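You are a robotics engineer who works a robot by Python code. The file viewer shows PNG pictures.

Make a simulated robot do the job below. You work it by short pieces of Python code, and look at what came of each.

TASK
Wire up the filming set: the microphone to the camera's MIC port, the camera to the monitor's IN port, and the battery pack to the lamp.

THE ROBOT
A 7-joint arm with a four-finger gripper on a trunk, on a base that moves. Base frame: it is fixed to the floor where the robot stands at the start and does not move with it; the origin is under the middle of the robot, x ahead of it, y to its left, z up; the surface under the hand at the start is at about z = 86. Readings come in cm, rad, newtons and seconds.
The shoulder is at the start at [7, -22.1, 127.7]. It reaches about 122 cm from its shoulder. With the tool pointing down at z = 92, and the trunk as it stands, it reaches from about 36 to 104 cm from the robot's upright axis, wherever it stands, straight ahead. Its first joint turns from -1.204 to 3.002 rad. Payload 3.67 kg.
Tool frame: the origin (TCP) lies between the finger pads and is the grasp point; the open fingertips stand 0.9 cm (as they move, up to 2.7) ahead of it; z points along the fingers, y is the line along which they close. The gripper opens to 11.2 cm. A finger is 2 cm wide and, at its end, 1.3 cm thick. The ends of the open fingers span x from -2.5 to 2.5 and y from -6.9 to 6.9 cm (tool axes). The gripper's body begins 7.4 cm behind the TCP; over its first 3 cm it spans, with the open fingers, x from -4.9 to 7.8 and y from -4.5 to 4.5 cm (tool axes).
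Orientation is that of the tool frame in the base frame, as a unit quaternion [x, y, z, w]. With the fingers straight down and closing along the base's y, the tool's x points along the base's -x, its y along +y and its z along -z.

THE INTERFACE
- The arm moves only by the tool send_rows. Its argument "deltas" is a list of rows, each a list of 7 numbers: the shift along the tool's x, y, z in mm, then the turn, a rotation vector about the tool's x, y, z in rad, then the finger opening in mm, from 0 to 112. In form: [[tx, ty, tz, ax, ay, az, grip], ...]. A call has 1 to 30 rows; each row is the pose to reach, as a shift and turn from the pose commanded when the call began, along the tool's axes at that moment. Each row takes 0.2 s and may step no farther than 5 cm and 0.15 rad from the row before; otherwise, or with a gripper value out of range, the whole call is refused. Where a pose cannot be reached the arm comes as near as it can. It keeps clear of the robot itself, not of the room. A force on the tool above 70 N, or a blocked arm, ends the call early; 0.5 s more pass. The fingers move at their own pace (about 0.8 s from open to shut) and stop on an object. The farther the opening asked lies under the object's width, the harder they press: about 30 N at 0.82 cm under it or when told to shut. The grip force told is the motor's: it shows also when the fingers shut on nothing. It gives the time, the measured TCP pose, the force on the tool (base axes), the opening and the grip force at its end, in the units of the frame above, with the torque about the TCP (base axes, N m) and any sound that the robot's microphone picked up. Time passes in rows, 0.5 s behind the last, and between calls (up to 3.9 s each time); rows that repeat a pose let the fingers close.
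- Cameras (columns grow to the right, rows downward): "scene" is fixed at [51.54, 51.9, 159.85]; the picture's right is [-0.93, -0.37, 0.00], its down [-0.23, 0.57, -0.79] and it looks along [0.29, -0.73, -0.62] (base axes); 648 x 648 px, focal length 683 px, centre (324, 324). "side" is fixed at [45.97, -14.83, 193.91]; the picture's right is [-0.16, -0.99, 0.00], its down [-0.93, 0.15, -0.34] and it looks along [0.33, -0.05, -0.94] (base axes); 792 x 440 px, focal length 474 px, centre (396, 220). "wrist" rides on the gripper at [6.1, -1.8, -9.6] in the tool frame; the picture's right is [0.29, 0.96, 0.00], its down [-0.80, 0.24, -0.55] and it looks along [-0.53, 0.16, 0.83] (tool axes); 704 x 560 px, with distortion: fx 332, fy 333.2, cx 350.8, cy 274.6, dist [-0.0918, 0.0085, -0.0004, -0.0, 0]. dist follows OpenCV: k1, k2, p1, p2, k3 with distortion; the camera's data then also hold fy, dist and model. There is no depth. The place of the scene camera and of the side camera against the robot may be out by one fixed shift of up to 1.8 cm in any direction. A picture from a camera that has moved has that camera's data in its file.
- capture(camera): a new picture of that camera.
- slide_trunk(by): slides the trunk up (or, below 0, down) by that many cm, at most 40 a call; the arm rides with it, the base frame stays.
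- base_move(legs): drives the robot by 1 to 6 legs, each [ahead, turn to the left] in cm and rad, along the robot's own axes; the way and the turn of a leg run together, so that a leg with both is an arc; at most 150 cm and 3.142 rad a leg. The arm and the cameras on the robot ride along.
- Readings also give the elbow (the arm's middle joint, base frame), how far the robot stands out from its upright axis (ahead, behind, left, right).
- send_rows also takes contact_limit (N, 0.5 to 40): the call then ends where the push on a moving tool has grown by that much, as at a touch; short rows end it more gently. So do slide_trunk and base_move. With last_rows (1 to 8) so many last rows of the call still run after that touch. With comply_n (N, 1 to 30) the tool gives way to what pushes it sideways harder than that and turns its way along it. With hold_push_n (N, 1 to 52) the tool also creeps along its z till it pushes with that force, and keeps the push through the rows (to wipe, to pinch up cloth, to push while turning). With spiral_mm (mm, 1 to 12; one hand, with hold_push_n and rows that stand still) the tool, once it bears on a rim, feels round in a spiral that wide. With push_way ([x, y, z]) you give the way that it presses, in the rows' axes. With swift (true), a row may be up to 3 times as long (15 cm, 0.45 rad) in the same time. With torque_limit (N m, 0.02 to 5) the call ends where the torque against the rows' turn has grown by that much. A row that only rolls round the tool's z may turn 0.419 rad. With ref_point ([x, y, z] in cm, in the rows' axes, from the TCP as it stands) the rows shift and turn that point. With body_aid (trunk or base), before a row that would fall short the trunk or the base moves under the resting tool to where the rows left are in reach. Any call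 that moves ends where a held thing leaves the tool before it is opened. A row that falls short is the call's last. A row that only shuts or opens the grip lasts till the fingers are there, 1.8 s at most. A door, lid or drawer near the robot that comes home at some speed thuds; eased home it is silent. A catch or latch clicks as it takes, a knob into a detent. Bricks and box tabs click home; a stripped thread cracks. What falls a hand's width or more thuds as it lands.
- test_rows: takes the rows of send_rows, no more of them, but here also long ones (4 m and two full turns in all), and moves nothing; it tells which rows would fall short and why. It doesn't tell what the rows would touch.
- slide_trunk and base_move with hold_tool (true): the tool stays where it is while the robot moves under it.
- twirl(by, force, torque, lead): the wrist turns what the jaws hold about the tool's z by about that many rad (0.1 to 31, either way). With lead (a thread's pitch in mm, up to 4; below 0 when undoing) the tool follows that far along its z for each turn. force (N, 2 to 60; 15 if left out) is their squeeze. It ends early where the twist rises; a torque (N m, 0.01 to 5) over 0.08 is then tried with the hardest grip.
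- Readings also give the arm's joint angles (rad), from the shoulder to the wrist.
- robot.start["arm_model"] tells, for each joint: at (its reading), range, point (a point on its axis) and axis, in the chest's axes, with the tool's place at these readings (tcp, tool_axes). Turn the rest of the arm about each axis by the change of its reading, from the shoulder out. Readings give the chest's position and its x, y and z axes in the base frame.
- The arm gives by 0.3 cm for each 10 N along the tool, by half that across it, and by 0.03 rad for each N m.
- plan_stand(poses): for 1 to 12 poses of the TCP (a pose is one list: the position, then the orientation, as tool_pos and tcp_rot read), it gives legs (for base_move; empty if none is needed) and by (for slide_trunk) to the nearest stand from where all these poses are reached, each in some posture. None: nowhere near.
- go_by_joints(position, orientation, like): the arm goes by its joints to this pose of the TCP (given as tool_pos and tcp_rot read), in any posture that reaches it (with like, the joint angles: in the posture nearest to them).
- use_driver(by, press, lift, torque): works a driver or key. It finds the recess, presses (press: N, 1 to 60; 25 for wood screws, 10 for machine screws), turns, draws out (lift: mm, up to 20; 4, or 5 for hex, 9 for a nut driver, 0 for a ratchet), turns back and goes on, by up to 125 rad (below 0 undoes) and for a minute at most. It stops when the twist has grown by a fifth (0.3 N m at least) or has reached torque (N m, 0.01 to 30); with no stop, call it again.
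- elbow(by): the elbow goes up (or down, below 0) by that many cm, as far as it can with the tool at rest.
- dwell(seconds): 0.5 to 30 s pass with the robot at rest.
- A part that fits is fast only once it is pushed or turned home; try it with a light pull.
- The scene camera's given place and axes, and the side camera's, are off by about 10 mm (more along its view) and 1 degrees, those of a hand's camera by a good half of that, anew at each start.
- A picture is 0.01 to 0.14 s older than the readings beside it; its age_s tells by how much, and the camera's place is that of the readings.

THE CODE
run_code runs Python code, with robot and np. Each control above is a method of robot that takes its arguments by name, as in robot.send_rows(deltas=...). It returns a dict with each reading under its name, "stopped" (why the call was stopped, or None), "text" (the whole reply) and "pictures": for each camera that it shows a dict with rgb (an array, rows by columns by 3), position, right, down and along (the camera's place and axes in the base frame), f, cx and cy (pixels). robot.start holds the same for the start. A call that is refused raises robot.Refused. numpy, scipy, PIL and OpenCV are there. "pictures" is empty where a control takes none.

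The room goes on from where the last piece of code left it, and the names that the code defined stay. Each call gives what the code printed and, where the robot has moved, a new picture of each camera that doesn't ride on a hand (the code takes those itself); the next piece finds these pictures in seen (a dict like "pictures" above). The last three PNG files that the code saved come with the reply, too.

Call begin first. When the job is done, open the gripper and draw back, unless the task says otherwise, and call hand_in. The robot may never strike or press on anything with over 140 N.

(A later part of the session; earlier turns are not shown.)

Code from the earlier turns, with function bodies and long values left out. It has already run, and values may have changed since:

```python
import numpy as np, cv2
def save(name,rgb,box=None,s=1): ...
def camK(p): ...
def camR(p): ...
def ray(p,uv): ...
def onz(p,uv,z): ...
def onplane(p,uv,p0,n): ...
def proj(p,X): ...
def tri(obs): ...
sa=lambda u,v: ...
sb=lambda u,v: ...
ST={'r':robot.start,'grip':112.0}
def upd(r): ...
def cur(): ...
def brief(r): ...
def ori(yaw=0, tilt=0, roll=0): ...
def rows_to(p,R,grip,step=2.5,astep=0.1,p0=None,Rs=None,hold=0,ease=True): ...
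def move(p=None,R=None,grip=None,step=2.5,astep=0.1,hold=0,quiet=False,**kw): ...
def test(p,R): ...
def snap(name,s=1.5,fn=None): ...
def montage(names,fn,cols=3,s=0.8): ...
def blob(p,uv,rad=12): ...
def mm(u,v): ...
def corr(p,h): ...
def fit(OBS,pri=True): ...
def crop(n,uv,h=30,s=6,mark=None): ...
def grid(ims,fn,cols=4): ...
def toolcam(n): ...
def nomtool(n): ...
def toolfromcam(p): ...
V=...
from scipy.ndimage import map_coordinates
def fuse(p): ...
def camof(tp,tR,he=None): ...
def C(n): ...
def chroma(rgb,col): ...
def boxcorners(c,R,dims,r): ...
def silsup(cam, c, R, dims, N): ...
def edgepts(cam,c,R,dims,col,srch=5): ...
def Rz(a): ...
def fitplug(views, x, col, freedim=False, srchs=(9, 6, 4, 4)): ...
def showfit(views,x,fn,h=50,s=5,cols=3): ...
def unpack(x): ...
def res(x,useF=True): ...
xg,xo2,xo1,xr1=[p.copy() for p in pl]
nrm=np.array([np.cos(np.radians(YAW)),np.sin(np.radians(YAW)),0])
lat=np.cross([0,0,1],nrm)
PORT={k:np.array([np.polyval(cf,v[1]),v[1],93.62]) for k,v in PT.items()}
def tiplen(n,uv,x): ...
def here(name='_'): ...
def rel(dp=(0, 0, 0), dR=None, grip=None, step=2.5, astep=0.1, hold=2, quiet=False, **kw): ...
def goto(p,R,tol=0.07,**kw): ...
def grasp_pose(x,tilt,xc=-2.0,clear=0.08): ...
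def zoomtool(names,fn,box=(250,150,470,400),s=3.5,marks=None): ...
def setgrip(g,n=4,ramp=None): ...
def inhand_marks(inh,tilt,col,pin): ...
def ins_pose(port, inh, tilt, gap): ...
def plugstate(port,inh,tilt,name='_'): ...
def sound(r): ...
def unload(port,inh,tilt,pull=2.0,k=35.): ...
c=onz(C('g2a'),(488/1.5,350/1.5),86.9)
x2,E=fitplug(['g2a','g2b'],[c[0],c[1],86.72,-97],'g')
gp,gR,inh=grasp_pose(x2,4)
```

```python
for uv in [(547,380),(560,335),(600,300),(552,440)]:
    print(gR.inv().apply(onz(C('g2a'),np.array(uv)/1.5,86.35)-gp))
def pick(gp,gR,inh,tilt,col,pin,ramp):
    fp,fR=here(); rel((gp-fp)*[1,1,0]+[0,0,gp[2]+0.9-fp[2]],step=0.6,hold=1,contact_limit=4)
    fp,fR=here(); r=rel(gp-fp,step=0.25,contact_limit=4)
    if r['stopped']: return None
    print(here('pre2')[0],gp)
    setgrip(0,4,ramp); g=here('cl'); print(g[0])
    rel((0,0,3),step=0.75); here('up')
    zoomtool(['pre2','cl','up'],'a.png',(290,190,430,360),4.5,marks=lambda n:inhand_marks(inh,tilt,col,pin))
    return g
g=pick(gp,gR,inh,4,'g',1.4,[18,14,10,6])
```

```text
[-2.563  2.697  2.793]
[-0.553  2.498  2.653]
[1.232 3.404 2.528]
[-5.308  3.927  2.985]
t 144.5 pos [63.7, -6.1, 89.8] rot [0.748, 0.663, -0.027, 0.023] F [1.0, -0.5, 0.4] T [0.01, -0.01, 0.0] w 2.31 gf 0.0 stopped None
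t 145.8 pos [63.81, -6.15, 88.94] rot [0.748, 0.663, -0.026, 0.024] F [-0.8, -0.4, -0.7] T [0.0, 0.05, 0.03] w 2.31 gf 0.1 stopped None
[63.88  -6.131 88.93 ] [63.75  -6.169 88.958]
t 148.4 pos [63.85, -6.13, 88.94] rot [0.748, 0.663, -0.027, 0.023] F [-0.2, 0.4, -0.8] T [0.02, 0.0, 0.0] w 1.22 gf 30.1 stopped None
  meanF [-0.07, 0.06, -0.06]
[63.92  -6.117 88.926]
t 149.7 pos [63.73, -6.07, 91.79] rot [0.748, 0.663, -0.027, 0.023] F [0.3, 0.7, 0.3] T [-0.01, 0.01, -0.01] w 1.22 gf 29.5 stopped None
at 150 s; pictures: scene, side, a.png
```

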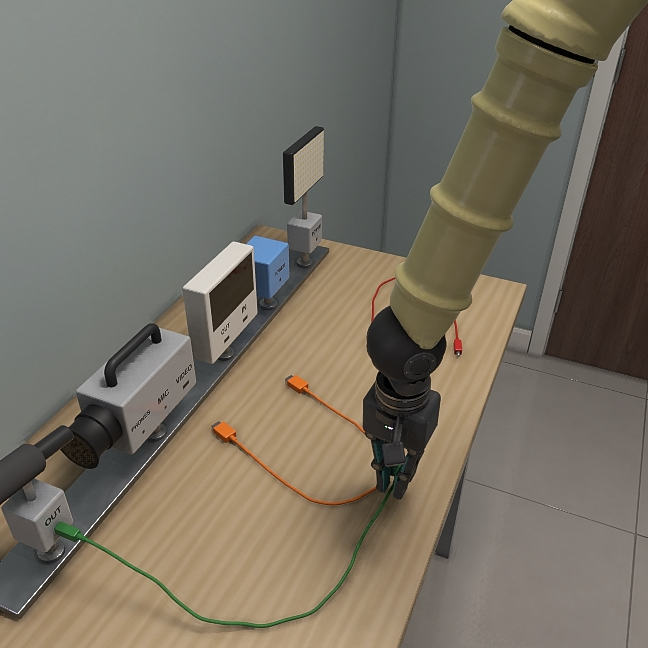

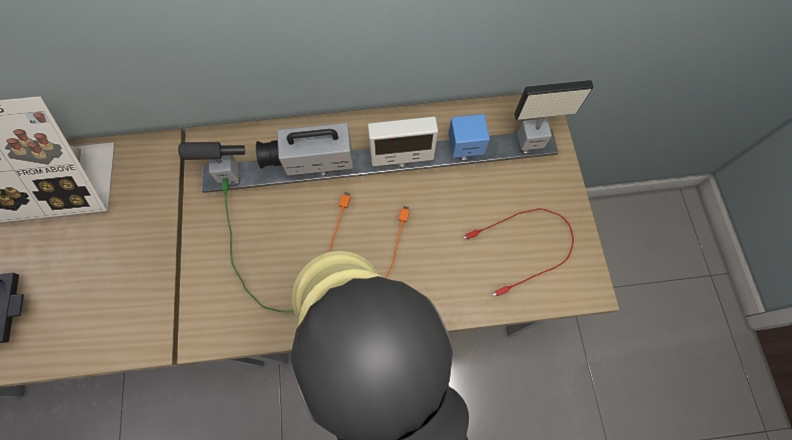

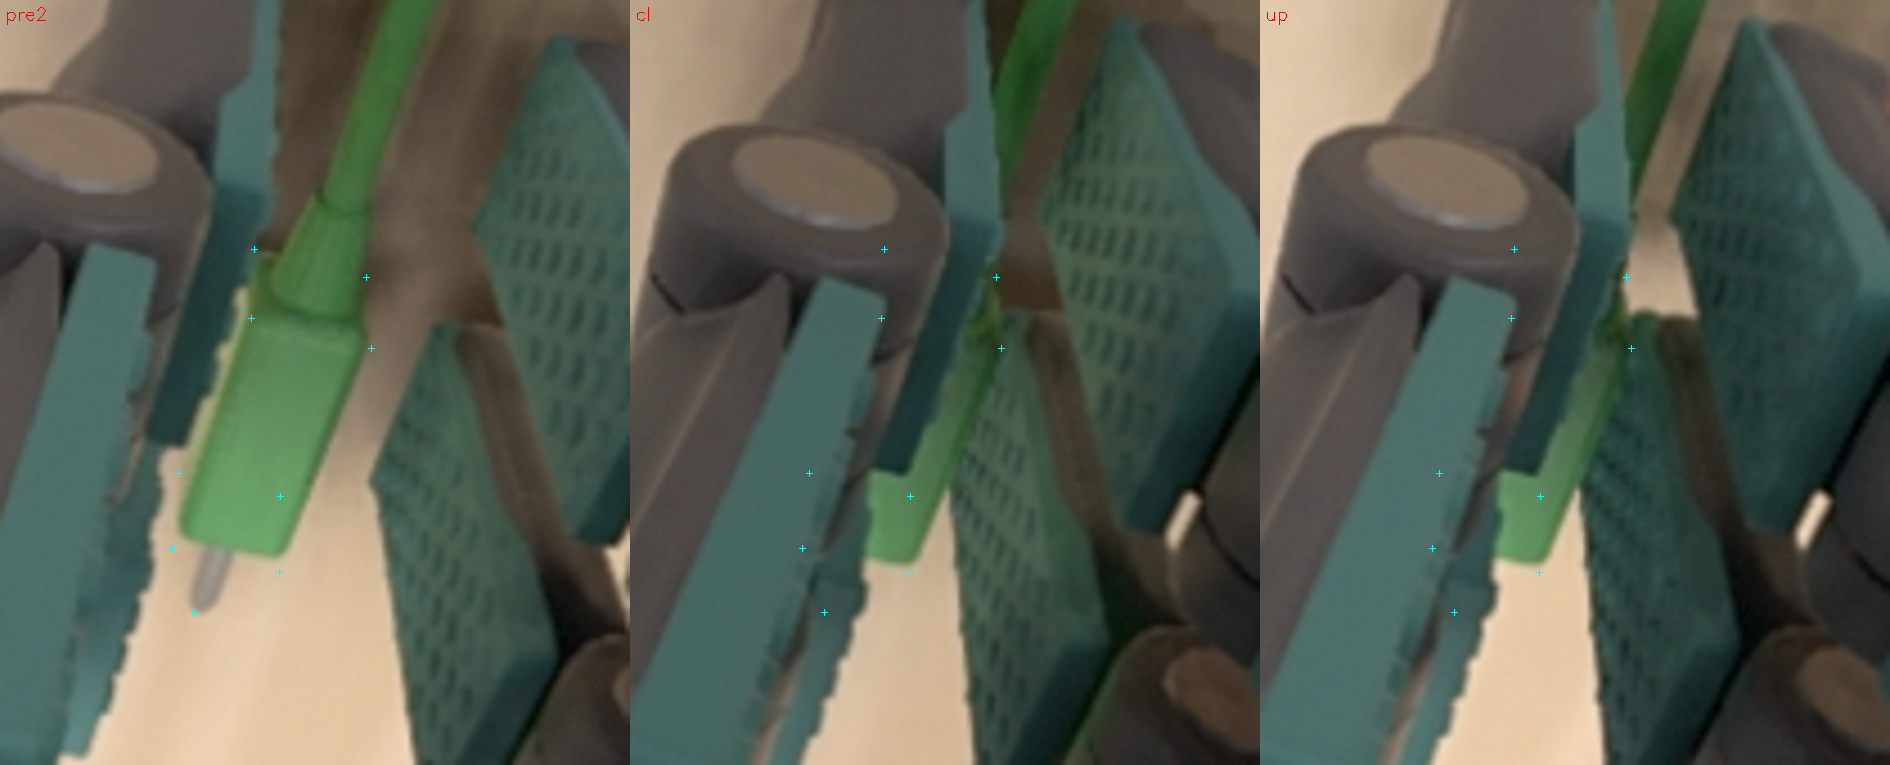

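```python
inh=np.array([-1.93,0,2.35])
move((70,-6,96),ori(-70,4),step=1.2,astep=0.07)
move((80,-4.5,96.5),ori(-30,4),step=1.2,astep=0.07)
def approach(port,inh,tilt,pin,side=0.9,rad=8):
    p,R=ins_pose(port,inh,tilt,pin+3); print(p,test(p,R))
    move(p-lat*side,R,step=1.2,astep=0.07,hold=1)
    out=[]
    for i,gap in enumerate((pin+1.3,pin+0.8)):
        p,R=ins_pose(port,inh,tilt,gap); goto(p-lat*side,R,step=0.8)
        n='chk%d'%i; here(n); uv=proj(C(n),PORT[port]); b=blob(V[n],uv,rad); d=onplane(C(n),b[0],PORT[port],nrm)-PORT[port]; print(uv,b,d); out.append(d)
    zoomtool(['chk0','chk1'],'a.png',(280,250,420,420),5,marks=lambda n:proj(C(n),PORT[port]))
    return out
d=approach('MIC',inh,4,1.4)
snap('_',1.5,'b.png')
```

```text
t 151.7 pos [70.04, -6.15, 96.15] rot [0.576, 0.817, -0.021, 0.028] F [0.4, -1.0, -0.5] T [-0.01, -0.02, -0.02] w 1.22 gf 30.1 stopped None
t 155.2 pos [79.95, -4.32, 96.6] rot [0.258, 0.966, -0.008, 0.033] F [0.2, 0.8, -0.2] T [0.0, -0.04, 0.0] w 1.22 gf 29.9 stopped None
[88.751 -3.115 95.83 ] every row is in reach
t 157.3 pos [88.71, -4.15, 95.8] rot [0.02, 0.999, 0.001, 0.038] F [-0.1, 0.3, 0.0] T [-0.01, -0.02, 0.01] w 1.22 gf 30.2 stopped None
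at [90.239 -4.094 95.895] err [ 0.178  0.017 -0.065] [0.324 0.36  0.079] F [0.1, 0.17, -0.12] w 1.22
[343.645 345.652] (array([343.599, 345.118]), np.float64(40.40298507462687)) [-0.    -0.004 -0.036]
at [90.917 -4.075 95.803] err [-0.001 -0.02   0.026] [-0.119 -0.324  0.025] F [0.12, 0.29, -0.21] w 1.22
[345.697 339.805] (array([345.822, 340.1  ]), np.float64(41.78888888888889)) [0.    0.007 0.018]
at 162 s; pictures: scene, side, a.png, b.png
```

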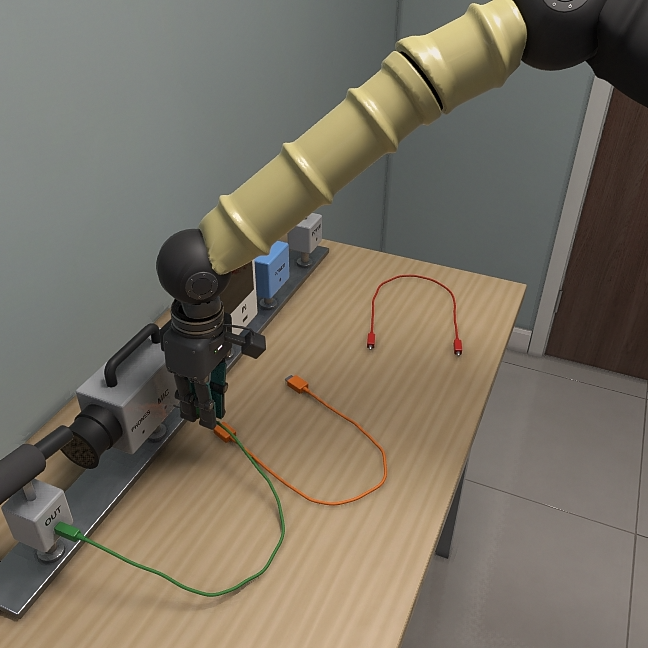

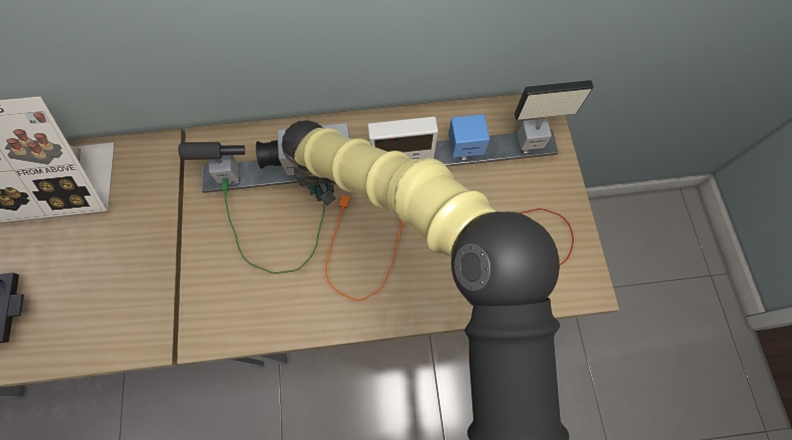

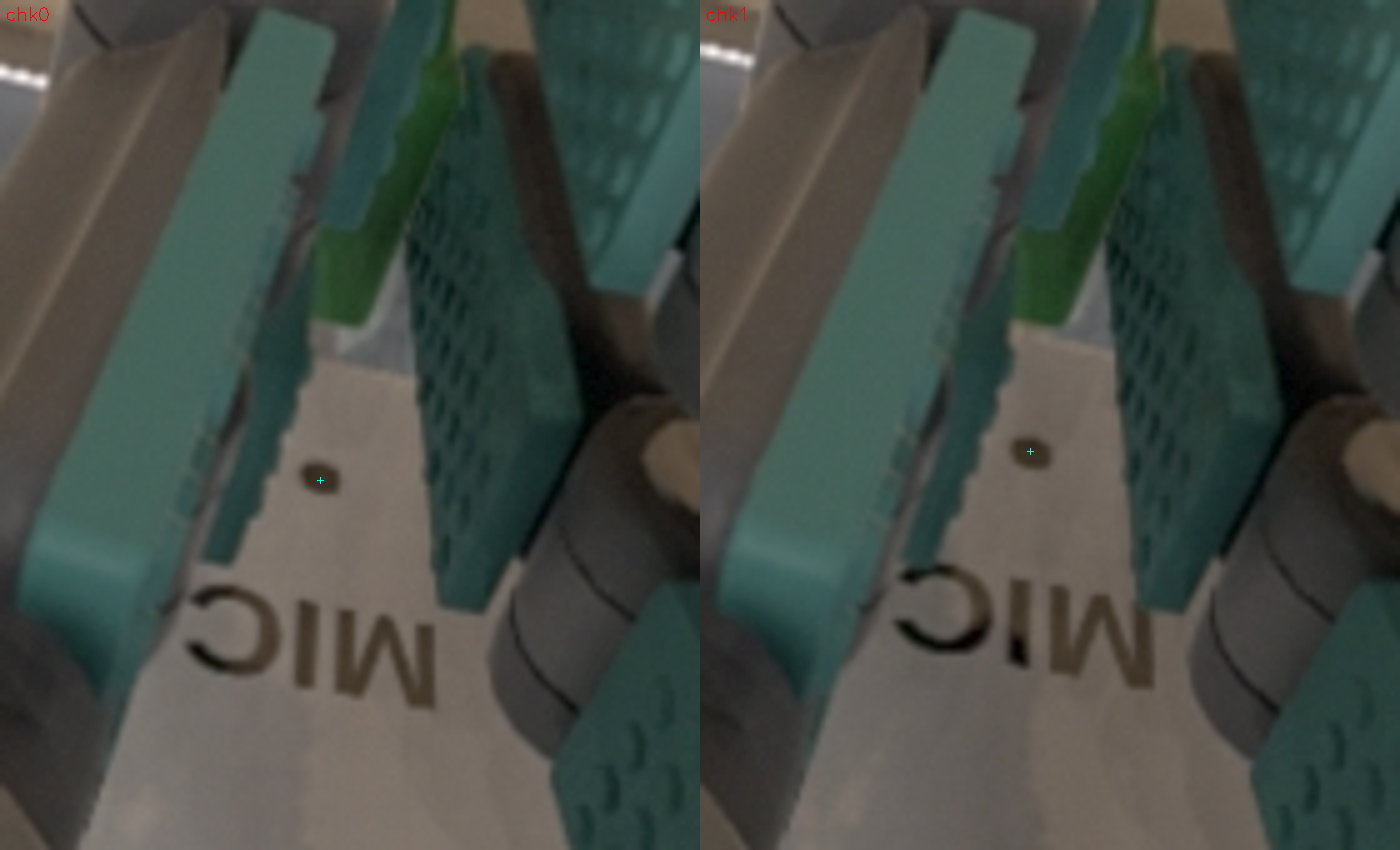

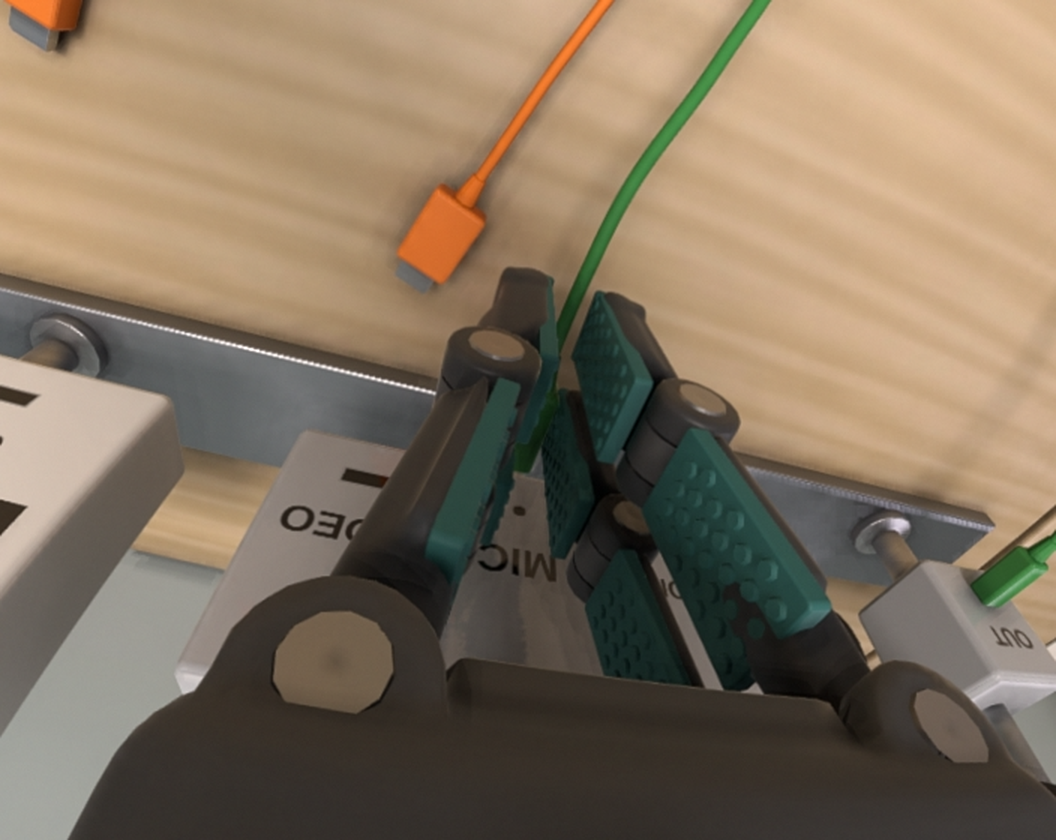

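```python
def feed(port,inh,tilt,pin,side=0.9,dl=0,dz=0):
    s=plugstate(port,inh,tilt)
    rel(lat*(-s[1]+dl)+[0,0,-s[2]+dz],step=0.5,quiet=True); s=plugstate(port,inh,tilt)
    r=rel(nrm*(s[0]+0.1),step=0.1,contact_limit=4,quiet=True); s=plugstate(port,inh,tilt,'i1'); print(sound(r))
    return s
def home(port,inh,tilt,fmax=14,n=10):
    snapd=False
    for i in range(n):
        F=np.array(ST['r'].get('mean force') or [0,0,0]); side=F-nrm*(F@nrm)
        d=np.clip(side/60.,-0.04,0.04)*(np.abs(side)>1.2)
        r=rel(nrm*0.2+d,step=0.12,hold=4,quiet=True); s=plugstate(port,inh,tilt,'i2')
        if sound(r): print(sound(r)); snapd=True
        if -np.array(r['mean force'])@nrm>fmax: break
    zoomtool(['i1','i2'],'a.png',(280,250,420,420),5)
    return snapd
s=feed('MIC',inh,4,1.4,dl=-0.03,dz=-0.02)
if s[0]<1.15: print(home('MIC',inh,4))
```

```text
gap 2.21 lat -0.88 up -0.04 meanF [0.12, 0.29, -0.21] T [0.04, -0.02, -0.02]
gap 2.24 lat -0.02 up -0.12 meanF [-0.03, 0.36, -0.03] T [0.01, -0.03, 0.0]
t 166.7 pos [92.18, -3.28, 95.94] rot [0.018, 0.999, 0.0, 0.031] F [0.2, 0.8, -0.5] T [0.03, -0.01, 0.08] w 1.22 gf 29.5 stopped stopped in row 15: the force on the tool changed by as much as was asked; the commanded pose now lies on the row's line, as far along as the tool got
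gap 1.04 lat -0.04 up 0.14 meanF None T [0.03, -0.01, 0.08]
[]
gap 1.01 lat -0.02 up 0.05 meanF [-2.98, 1.53, 0.99] T [0.05, -0.01, 0.09]
gap 0.75 lat -0.15 up 0.12 meanF [-2.95, 0.92, 0.34] T [0.04, 0.04, 0.04]
gap 0.65 lat -0.03 up 0.00 meanF [-6.11, 1.52, 0.92] T [0.05, 0.12, 0.07]
gap 0.46 lat -0.07 up 0.05 meanF [-8.46, 0.3, 1.64] T [0.03, 0.13, -0.01]
gap 0.44 lat -0.07 up 0.06 meanF [-9.39, 0.21, 1.57] T [0.02, 0.15, -0.03]
gap 0.26 lat -0.09 up 0.02 meanF [-8.65, 0.71, 1.04] T [0.03, 0.11, 0.0]
['heard: snap']
gap 0.18 lat -0.05 up 0.02 meanF [-10.31, -0.49, 1.27] T [-0.03, 0.17, -0.01]
gap 0.11 lat -0.00 up 0.02 meanF [-16.21, -1.71, 2.13] T [-0.04, 0.24, -0.13]
True
at 177 s; pictures: scene, side, a.png
```

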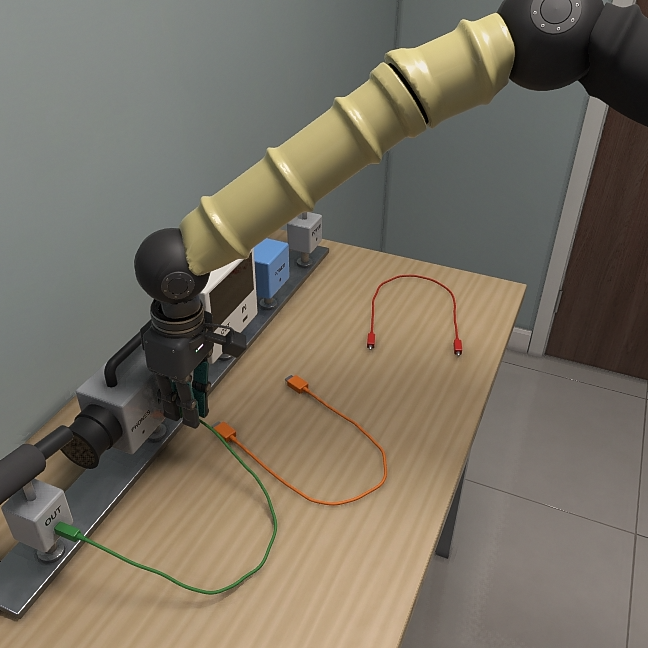

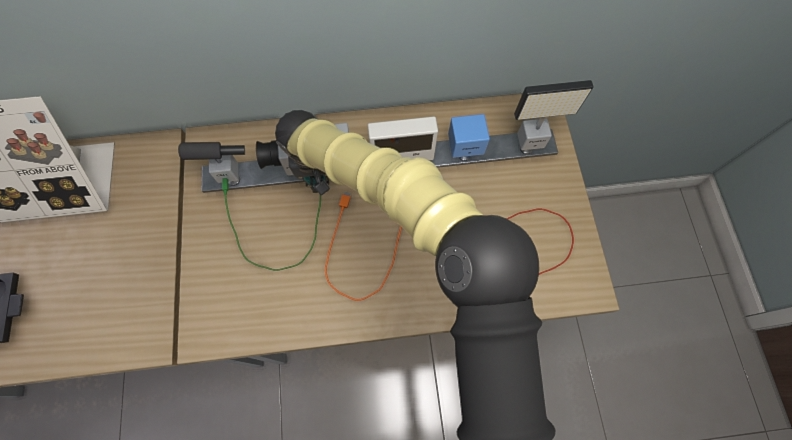

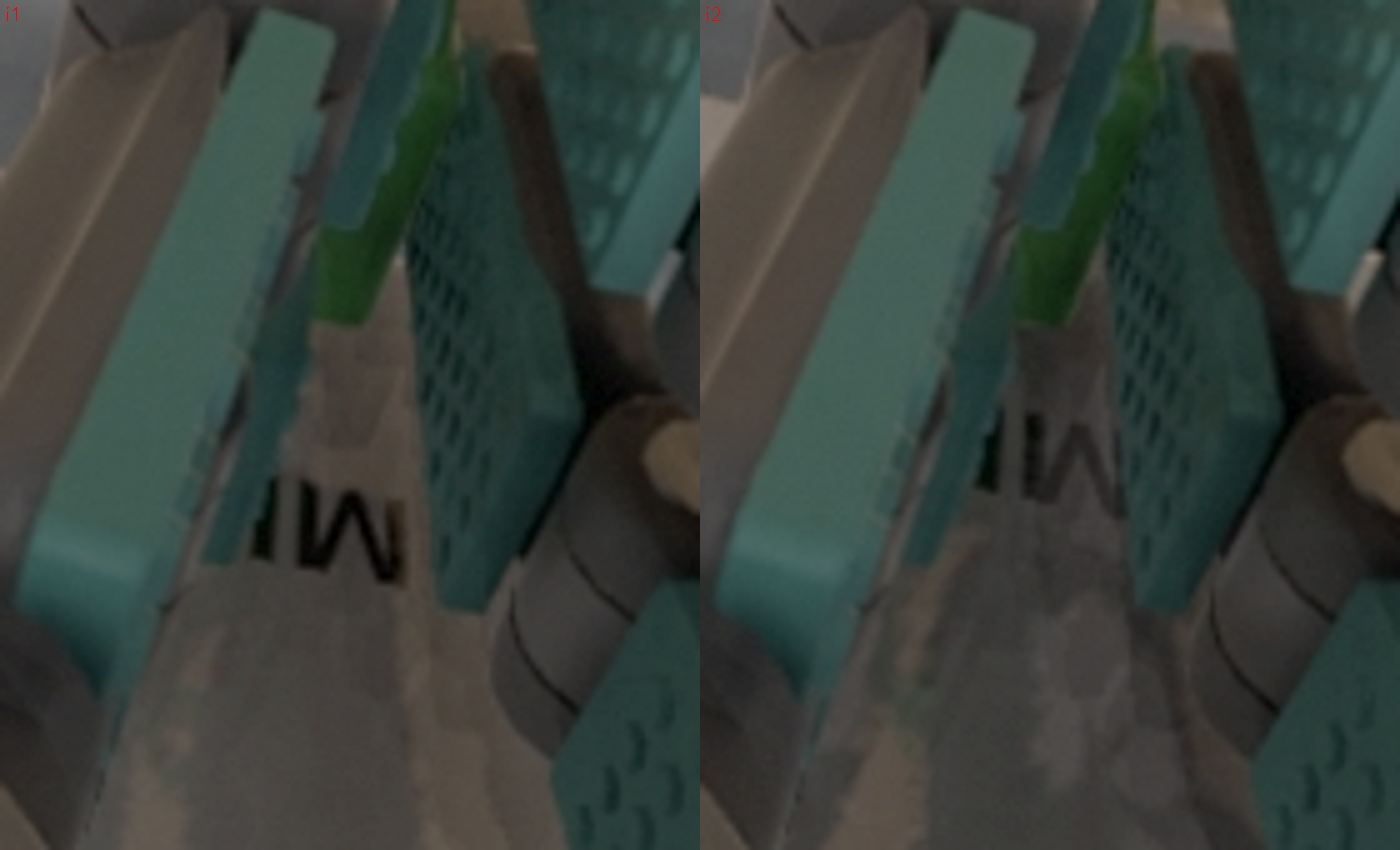

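```python
def release(w0,w1):
    setgrip(w1,3,list(np.linspace(w0,w1,4)[:-1])); here('o1')
    rel(-nrm*1.5+[0,0,2.5],step=0.7); here('o2')
    rel(-nrm*4+[0,0,1.5],step=1.2)
unload('MIC',inh,4)
release(8,28)
move((85,-8,99),ori(20,10),grip=112,hold=3); here('o3')
zoomtool(['o1','o2'],'a.png',(270,200,450,420),3.5)
move((86,-9,98),ori(-23,0),hold=3); here('oa')
move((82,-20,93),ori(-23,0),hold=3); here('ob')
montage(['o3','oa','ob'],'m.png',2,1.2)
```

```text
gap 0.12 lat -0.05 up 0.06 meanF [-7.32, 1.55, -0.59] T [0.03, 0.11, 0.05]
gap 0.08 lat -0.01 up 0.02 meanF [-3.22, 0.83, -0.71] T [0.03, 0.11, 0.02]
gap 0.09 lat -0.01 up 0.01 meanF [-3.51, 0.56, 1.35] T [0.05, 0.03, 0.02]
gap 0.13 lat -0.05 up 0.01 meanF [3.26, 0.1, -1.5] T [0.01, 0.03, 0.0]
gap 0.13 lat -0.05 up 0.01 meanF [2.99, 0.24, -1.21] T [0.0, 0.02, 0.04]
t 186.5 pos [92.96, -3.33, 95.86] rot [0.018, 0.999, -0.003, 0.035] F [-0.9, 0.5, -0.4] T [0.02, 0.02, 0.04] w 2.82 gf 0.1 stopped None
  meanF [0.69, 0.37, -0.17]
t 188.1 pos [91.57, -3.24, 98.35] rot [0.018, 0.999, -0.003, 0.035] F [-0.1, -0.4, 0.1] T [0.0, 0.02, -0.04] w 2.82 gf 0.1 stopped None
t 189.4 pos [87.28, -3.08, 100.04] rot [0.019, 0.999, -0.003, 0.035] F [-0.1, -0.5, 0.1] T [-0.02, 0.01, -0.02] w 2.82 gf 0.0 stopped None
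t 191.2 pos [85.08, -8.06, 98.93] rot [-0.171, 0.981, 0.015, 0.086] F [0.5, 0.8, -0.5] T [0.01, 0.02, 0.02] w 11.17 gf 0.1 stopped None
t 193.4 pos [86.12, -8.92, 97.92] rot [0.197, 0.98, 0.003, -0.001] F [-0.5, 0.2, 0.5] T [-0.03, 0.0, 0.0] w 11.17 gf 0.1 stopped None
t 195.3 pos [82.0, -20.08, 93.14] rot [0.2, 0.98, -0.001, -0.002] F [-0.1, 0.1, 0.2] T [-0.02, 0.01, -0.02] w 11.17 gf 0.0 stopped None
at 195 s; pictures: scene, side, a.png, m.png
```

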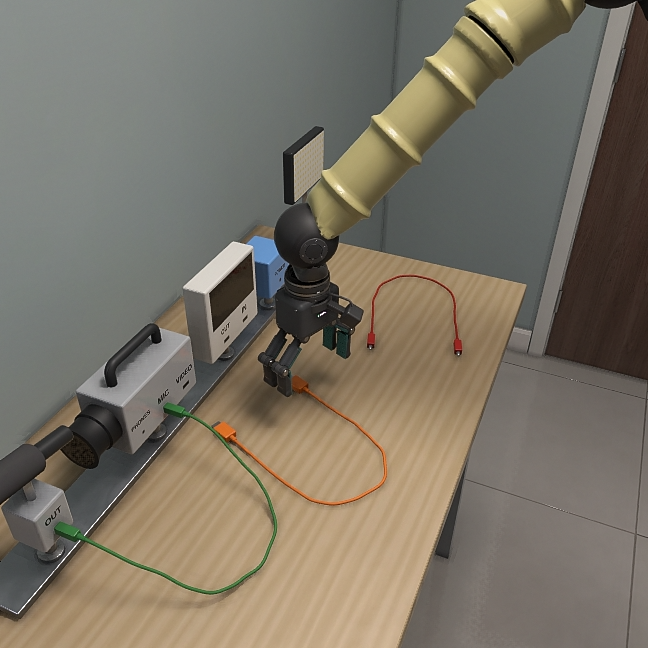

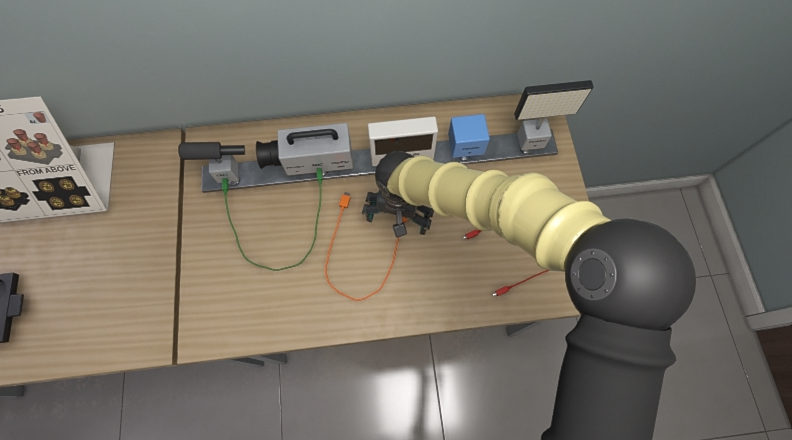

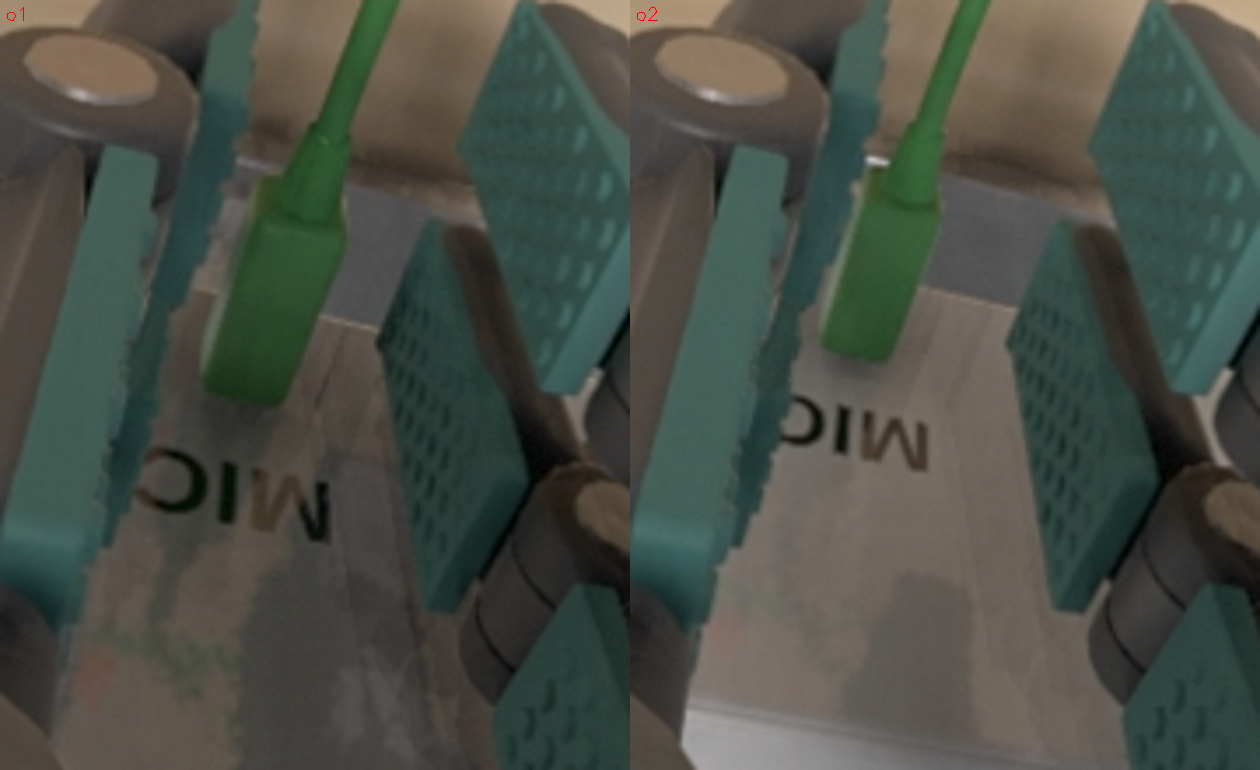

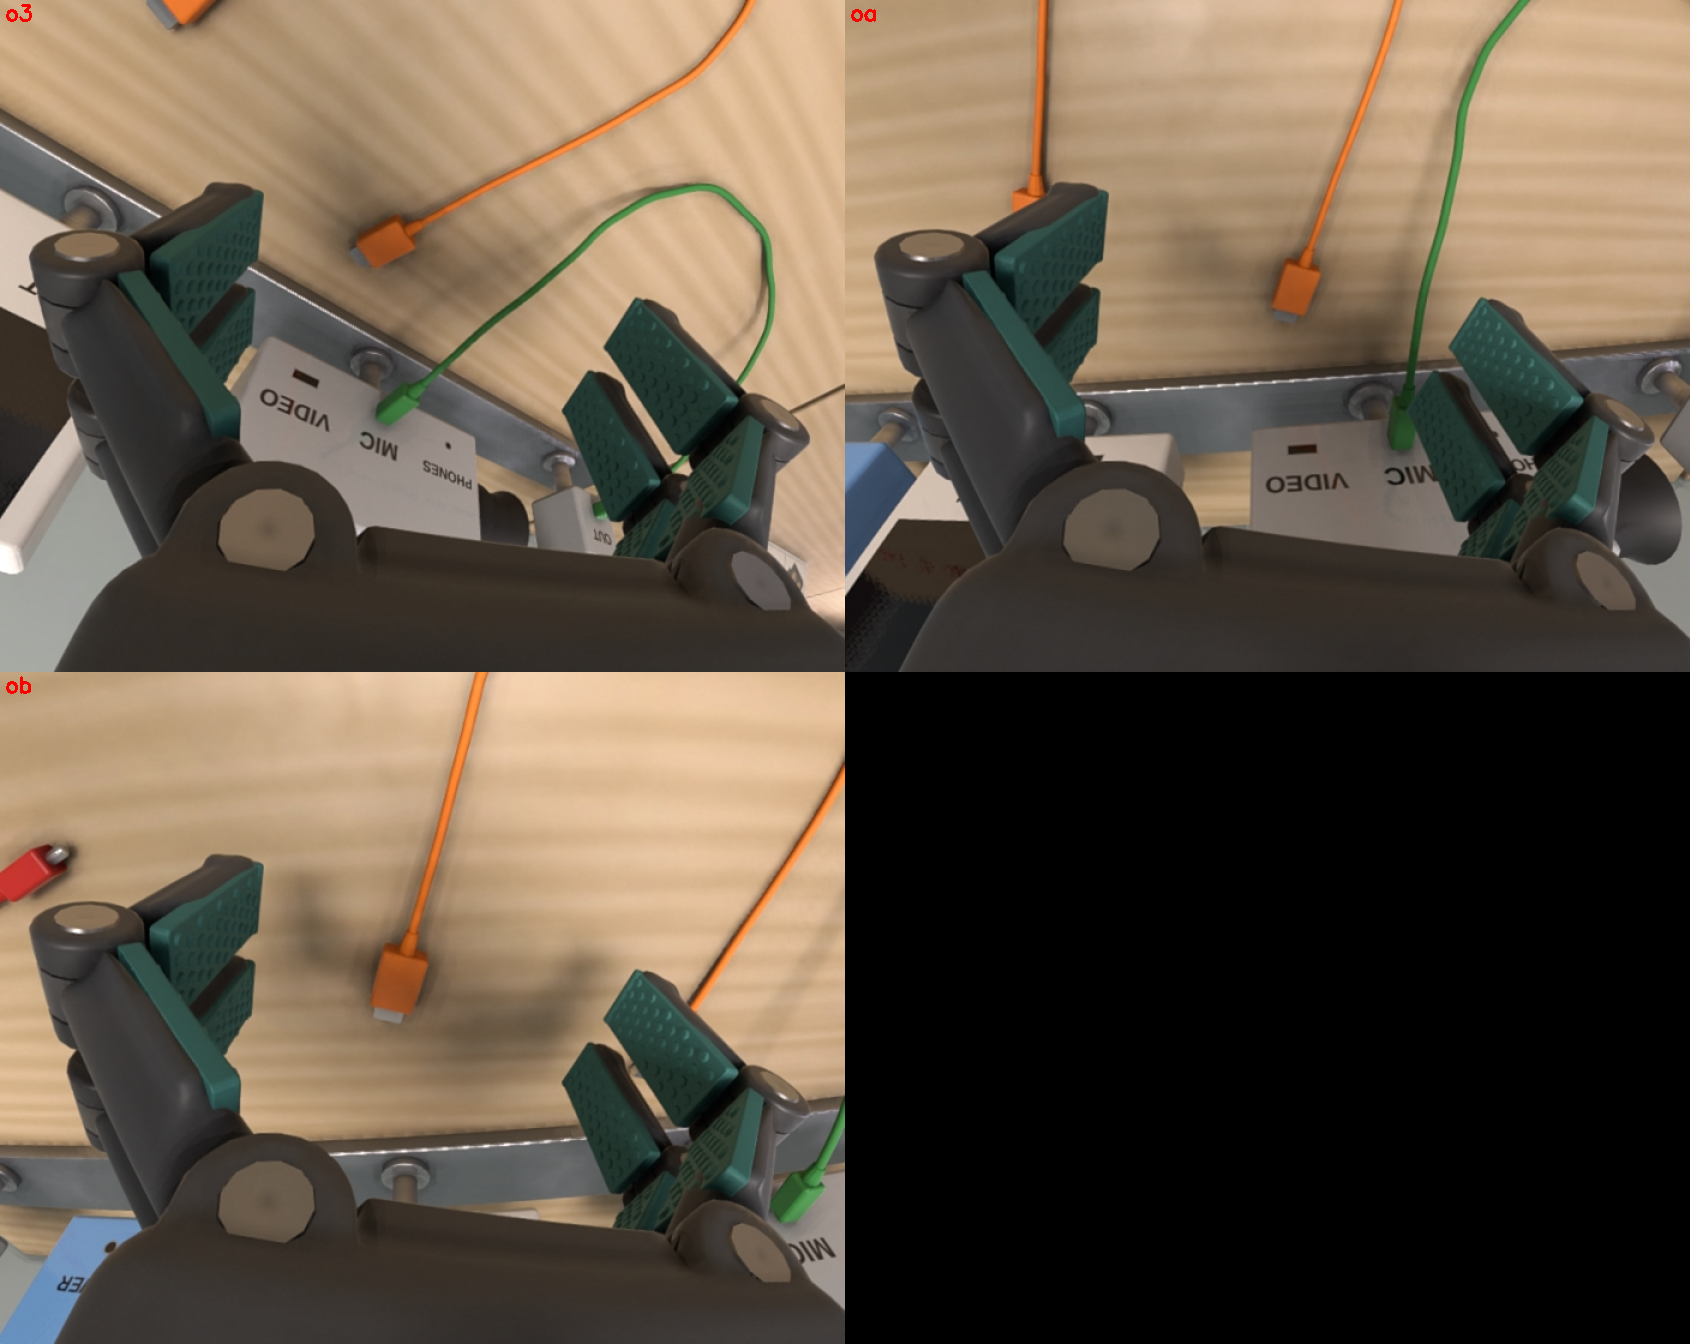

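```python
xo1n,E=fitplug(['o3','oa'],xo1[:4],'o'); xo2n,E=fitplug(['ob'],xo2[:4],'o')
gp,gR,inh=grasp_pose(xo1n,2,xc=-1.9); print(gp,inh)
m3=chroma(V['o3']['rgb'],'g'); ma=chroma(V['oa']['rgb'],'g')
for v in range(320,20,-30):
    us=np.arange(440,560); row=ma[v,440:560]*(V['oa']['rgb'][v,440:560,2]<0.8*V['oa']['rgb'][v,440:560,1]); u=us[row>0.6].mean()
    o,d=ray(C('oa'),(u,v)); ts=np.arange(10,30,0.05); X=o+ts[:,None]*d; uv=proj(C('o3'),X)
    val=map_coordinates(m3*(V['o3']['rgb'][...,2]<0.8*V['o3']['rgb'][...,1]),[uv[:,1],uv[:,0]],order=1); ok=(val>0.6)&(X[:,2]>86)
    if ok.any(): q=X[ok].mean(0); print(q,gR.inv().apply(q-gp))
```

```text
fit [ 90.433  -8.057  86.695 -23.116   2.96    2.03    1.13 ] rms 0.47 [35, 38]
fit [ 84.689 -21.896  86.695 -23.097   2.96    2.03    1.13 ] rms 0.23 [46]
[88.615 -7.281 88.876] [-1.9    0.     2.223]
[92.799 -3.229 93.44 ] [-2.414  5.369 -4.483]
[90.969 -2.99  93.04 ] [-0.625  4.87  -4.145]
[89.299 -2.79  92.609] [ 1.004  4.399 -3.771]
[87.839 -2.377 92.013] [ 2.528  4.205 -3.227]
[86.46  -1.799 91.363] [ 4.045  4.196 -2.63 ]
[85.056 -1.368 90.822] [ 5.524  4.04  -2.14 ]
[83.743 -0.813 90.021] [ 6.976  4.036 -1.39 ]
[82.367 -0.486 89.397] [ 8.391  3.796 -0.814]
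[81.006  0.012 88.664] [ 9.863  3.72  -0.133]
[79.635  0.858 87.929] [11.48   3.96   0.546]
at 195 s; pictures: none, as the robot has not moved
```

```python
ty=gR.apply([0,1,0])
move((84,-14,98),gR,grip=29,hold=2)
move(gp-ty*1.5+[0,0,8],gR,hold=1)
move(gp-ty*1.5+[0,0,2],gR,step=1,hold=1,contact_limit=4)
goto(gp+[0,0,2],gR,step=0.5); here('pre')
zoomtool(['pre'],'b.png',(200,100,560,420),3,marks=lambda n:proj(C(n),boxcorners(xo1n[:3],Rz(xo1n[3]),xo1n[4:],0)))
g=pick(gp,gR,inh,2,'o',0.9,[25,21,17,12])
```

```text
t 196.7 pos [83.96, -14.0, 97.94] rot [0.202, 0.979, -0.004, 0.017] F [-0.2, -0.3, -1.0] T [0.04, 0.03, -0.01] w 2.84 gf 0.0 stopped None
t 197.8 pos [87.91, -8.53, 97.0] rot [0.197, 0.98, -0.003, 0.018] F [0.4, -1.0, -0.3] T [0.01, -0.03, 0.0] w 2.84 gf 0.1 stopped None
t 200.7 pos [88.07, -8.77, 90.71] rot [0.201, 0.979, -0.003, 0.018] F [0.7, -0.2, 0.5] T [0.01, 0.0, 0.01] w 2.84 gf 0.1 stopped None
at [88.631 -7.254 90.888] err [-0.016 -0.026 -0.013] [-0.061  0.114  0.119] F [0.39, -0.08, 0.07] w 2.84
t 203.1 pos [88.57, -7.27, 89.79] rot [0.201, 0.979, -0.003, 0.018] F [0.8, -0.2, 0.0] T [-0.01, 0.02, 0.02] w 2.84 gf 0.0 stopped None
t 205.0 pos [88.76, -7.3, 88.77] rot [0.201, 0.979, -0.002, 0.017] F [-0.9, 0.1, 1.8] T [-0.02, 0.05, -0.04] w 2.84 gf 0.1 stopped stopped in row 7: the force on the tool changed by as much as was asked; the commanded pose now lies on the row's line, as far along as the tool got
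at 205 s; pictures: scene, side, b.png
```

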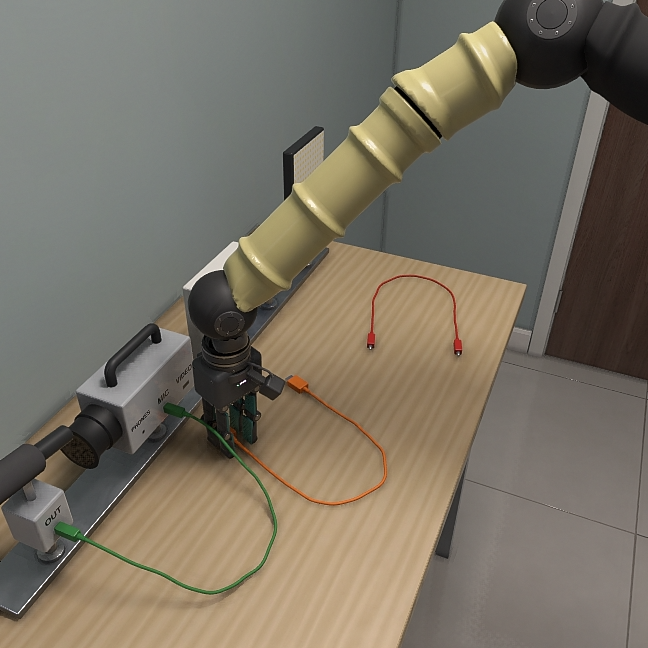

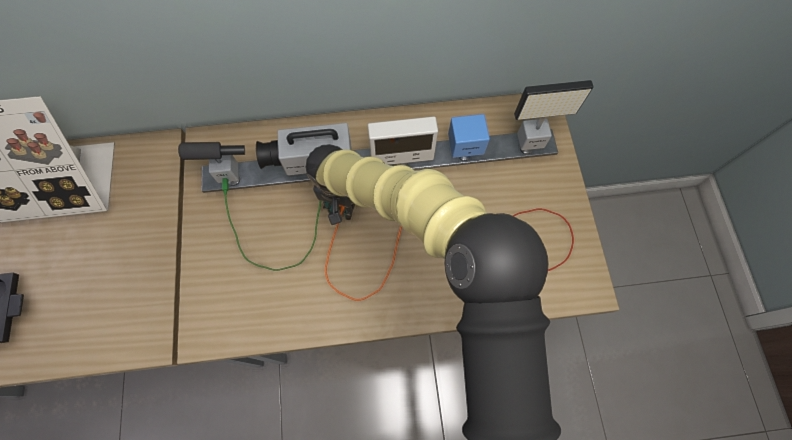

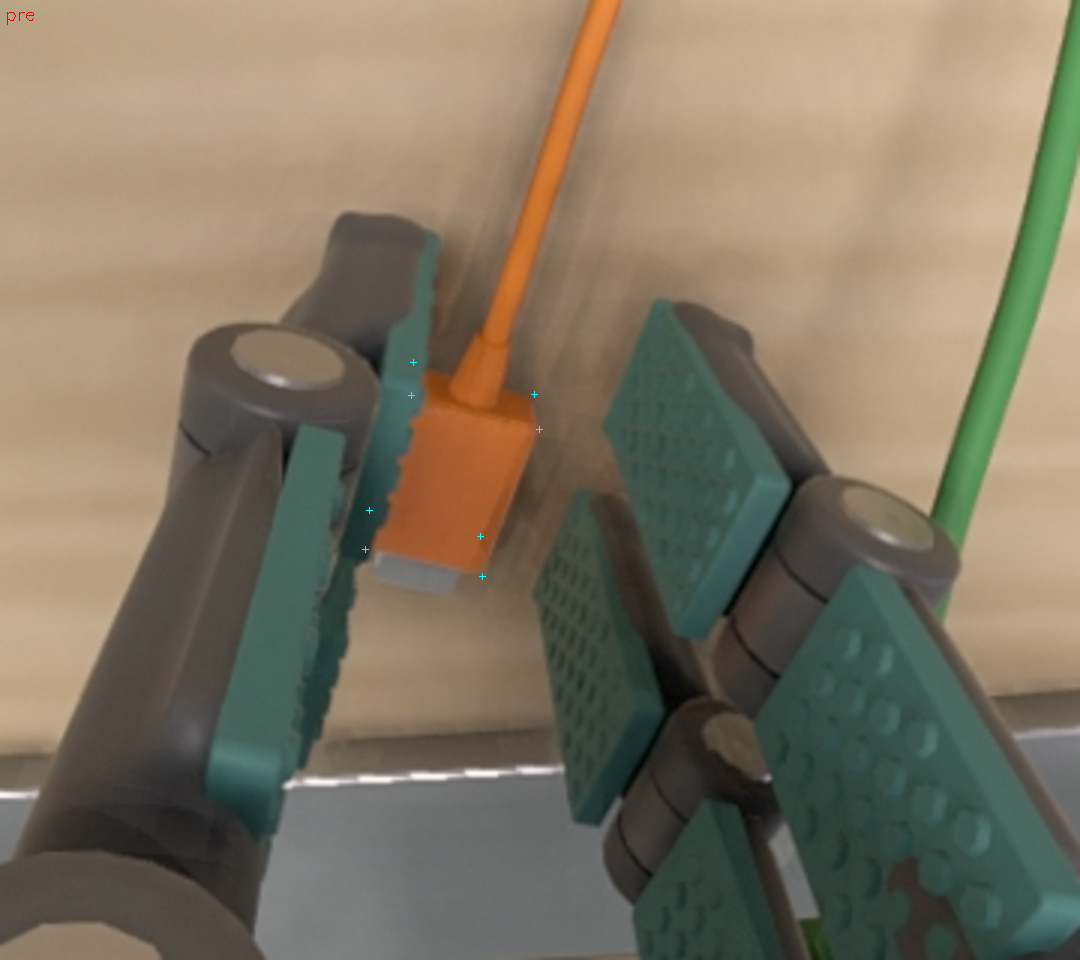

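```python
print(here()[0])
r=rel((0,0,0.1),hold=4); print(r['mean force'],here('pre2')[0],gp)
setgrip(0,4,[25,21,17,12]); g=here('cl'); print(g[0])
print('inh from table fit',g[1].inv().apply(np.r_[xo1n[:2],86.72]-g[0]))
rel((-0.5,-1,3),step=0.75); here('up')
zoomtool(['pre2','cl','up'],'a.png',(290,190,430,360),4.5,marks=lambda n:inhand_marks(inh,2,'o',0.9))
```

```text
[88.726 -7.353 88.745]
t 206.0 pos [88.69, -7.31, 88.89] rot [0.202, 0.979, -0.003, 0.018] F [-0.4, 0.0, -1.0] T [-0.02, 0.01, -0.03] w 2.84 gf 0.0 stopped None
[0.03, -0.27, 0.0] [88.671 -7.296 88.905] [88.615 -7.281 88.876]
t 208.2 pos [88.64, -7.33, 88.94] rot [0.202, 0.979, -0.003, 0.018] F [-0.7, 0.5, 1.0] T [-0.04, 0.03, 0.0] w 2.15 gf 28.8 stopped None
  meanF [0.13, 0.53, 0.91]
[88.622 -7.317 88.955]
inh from table fit [-1.873  0.035  2.305]
t 209.7 pos [88.28, -8.28, 91.81] rot [0.202, 0.979, -0.003, 0.018] F [0.4, -1.1, 0.0] T [0.01, 0.0, 0.0] w 2.15 gf 28.7 stopped None
at 210 s; pictures: scene, side, a.png
```

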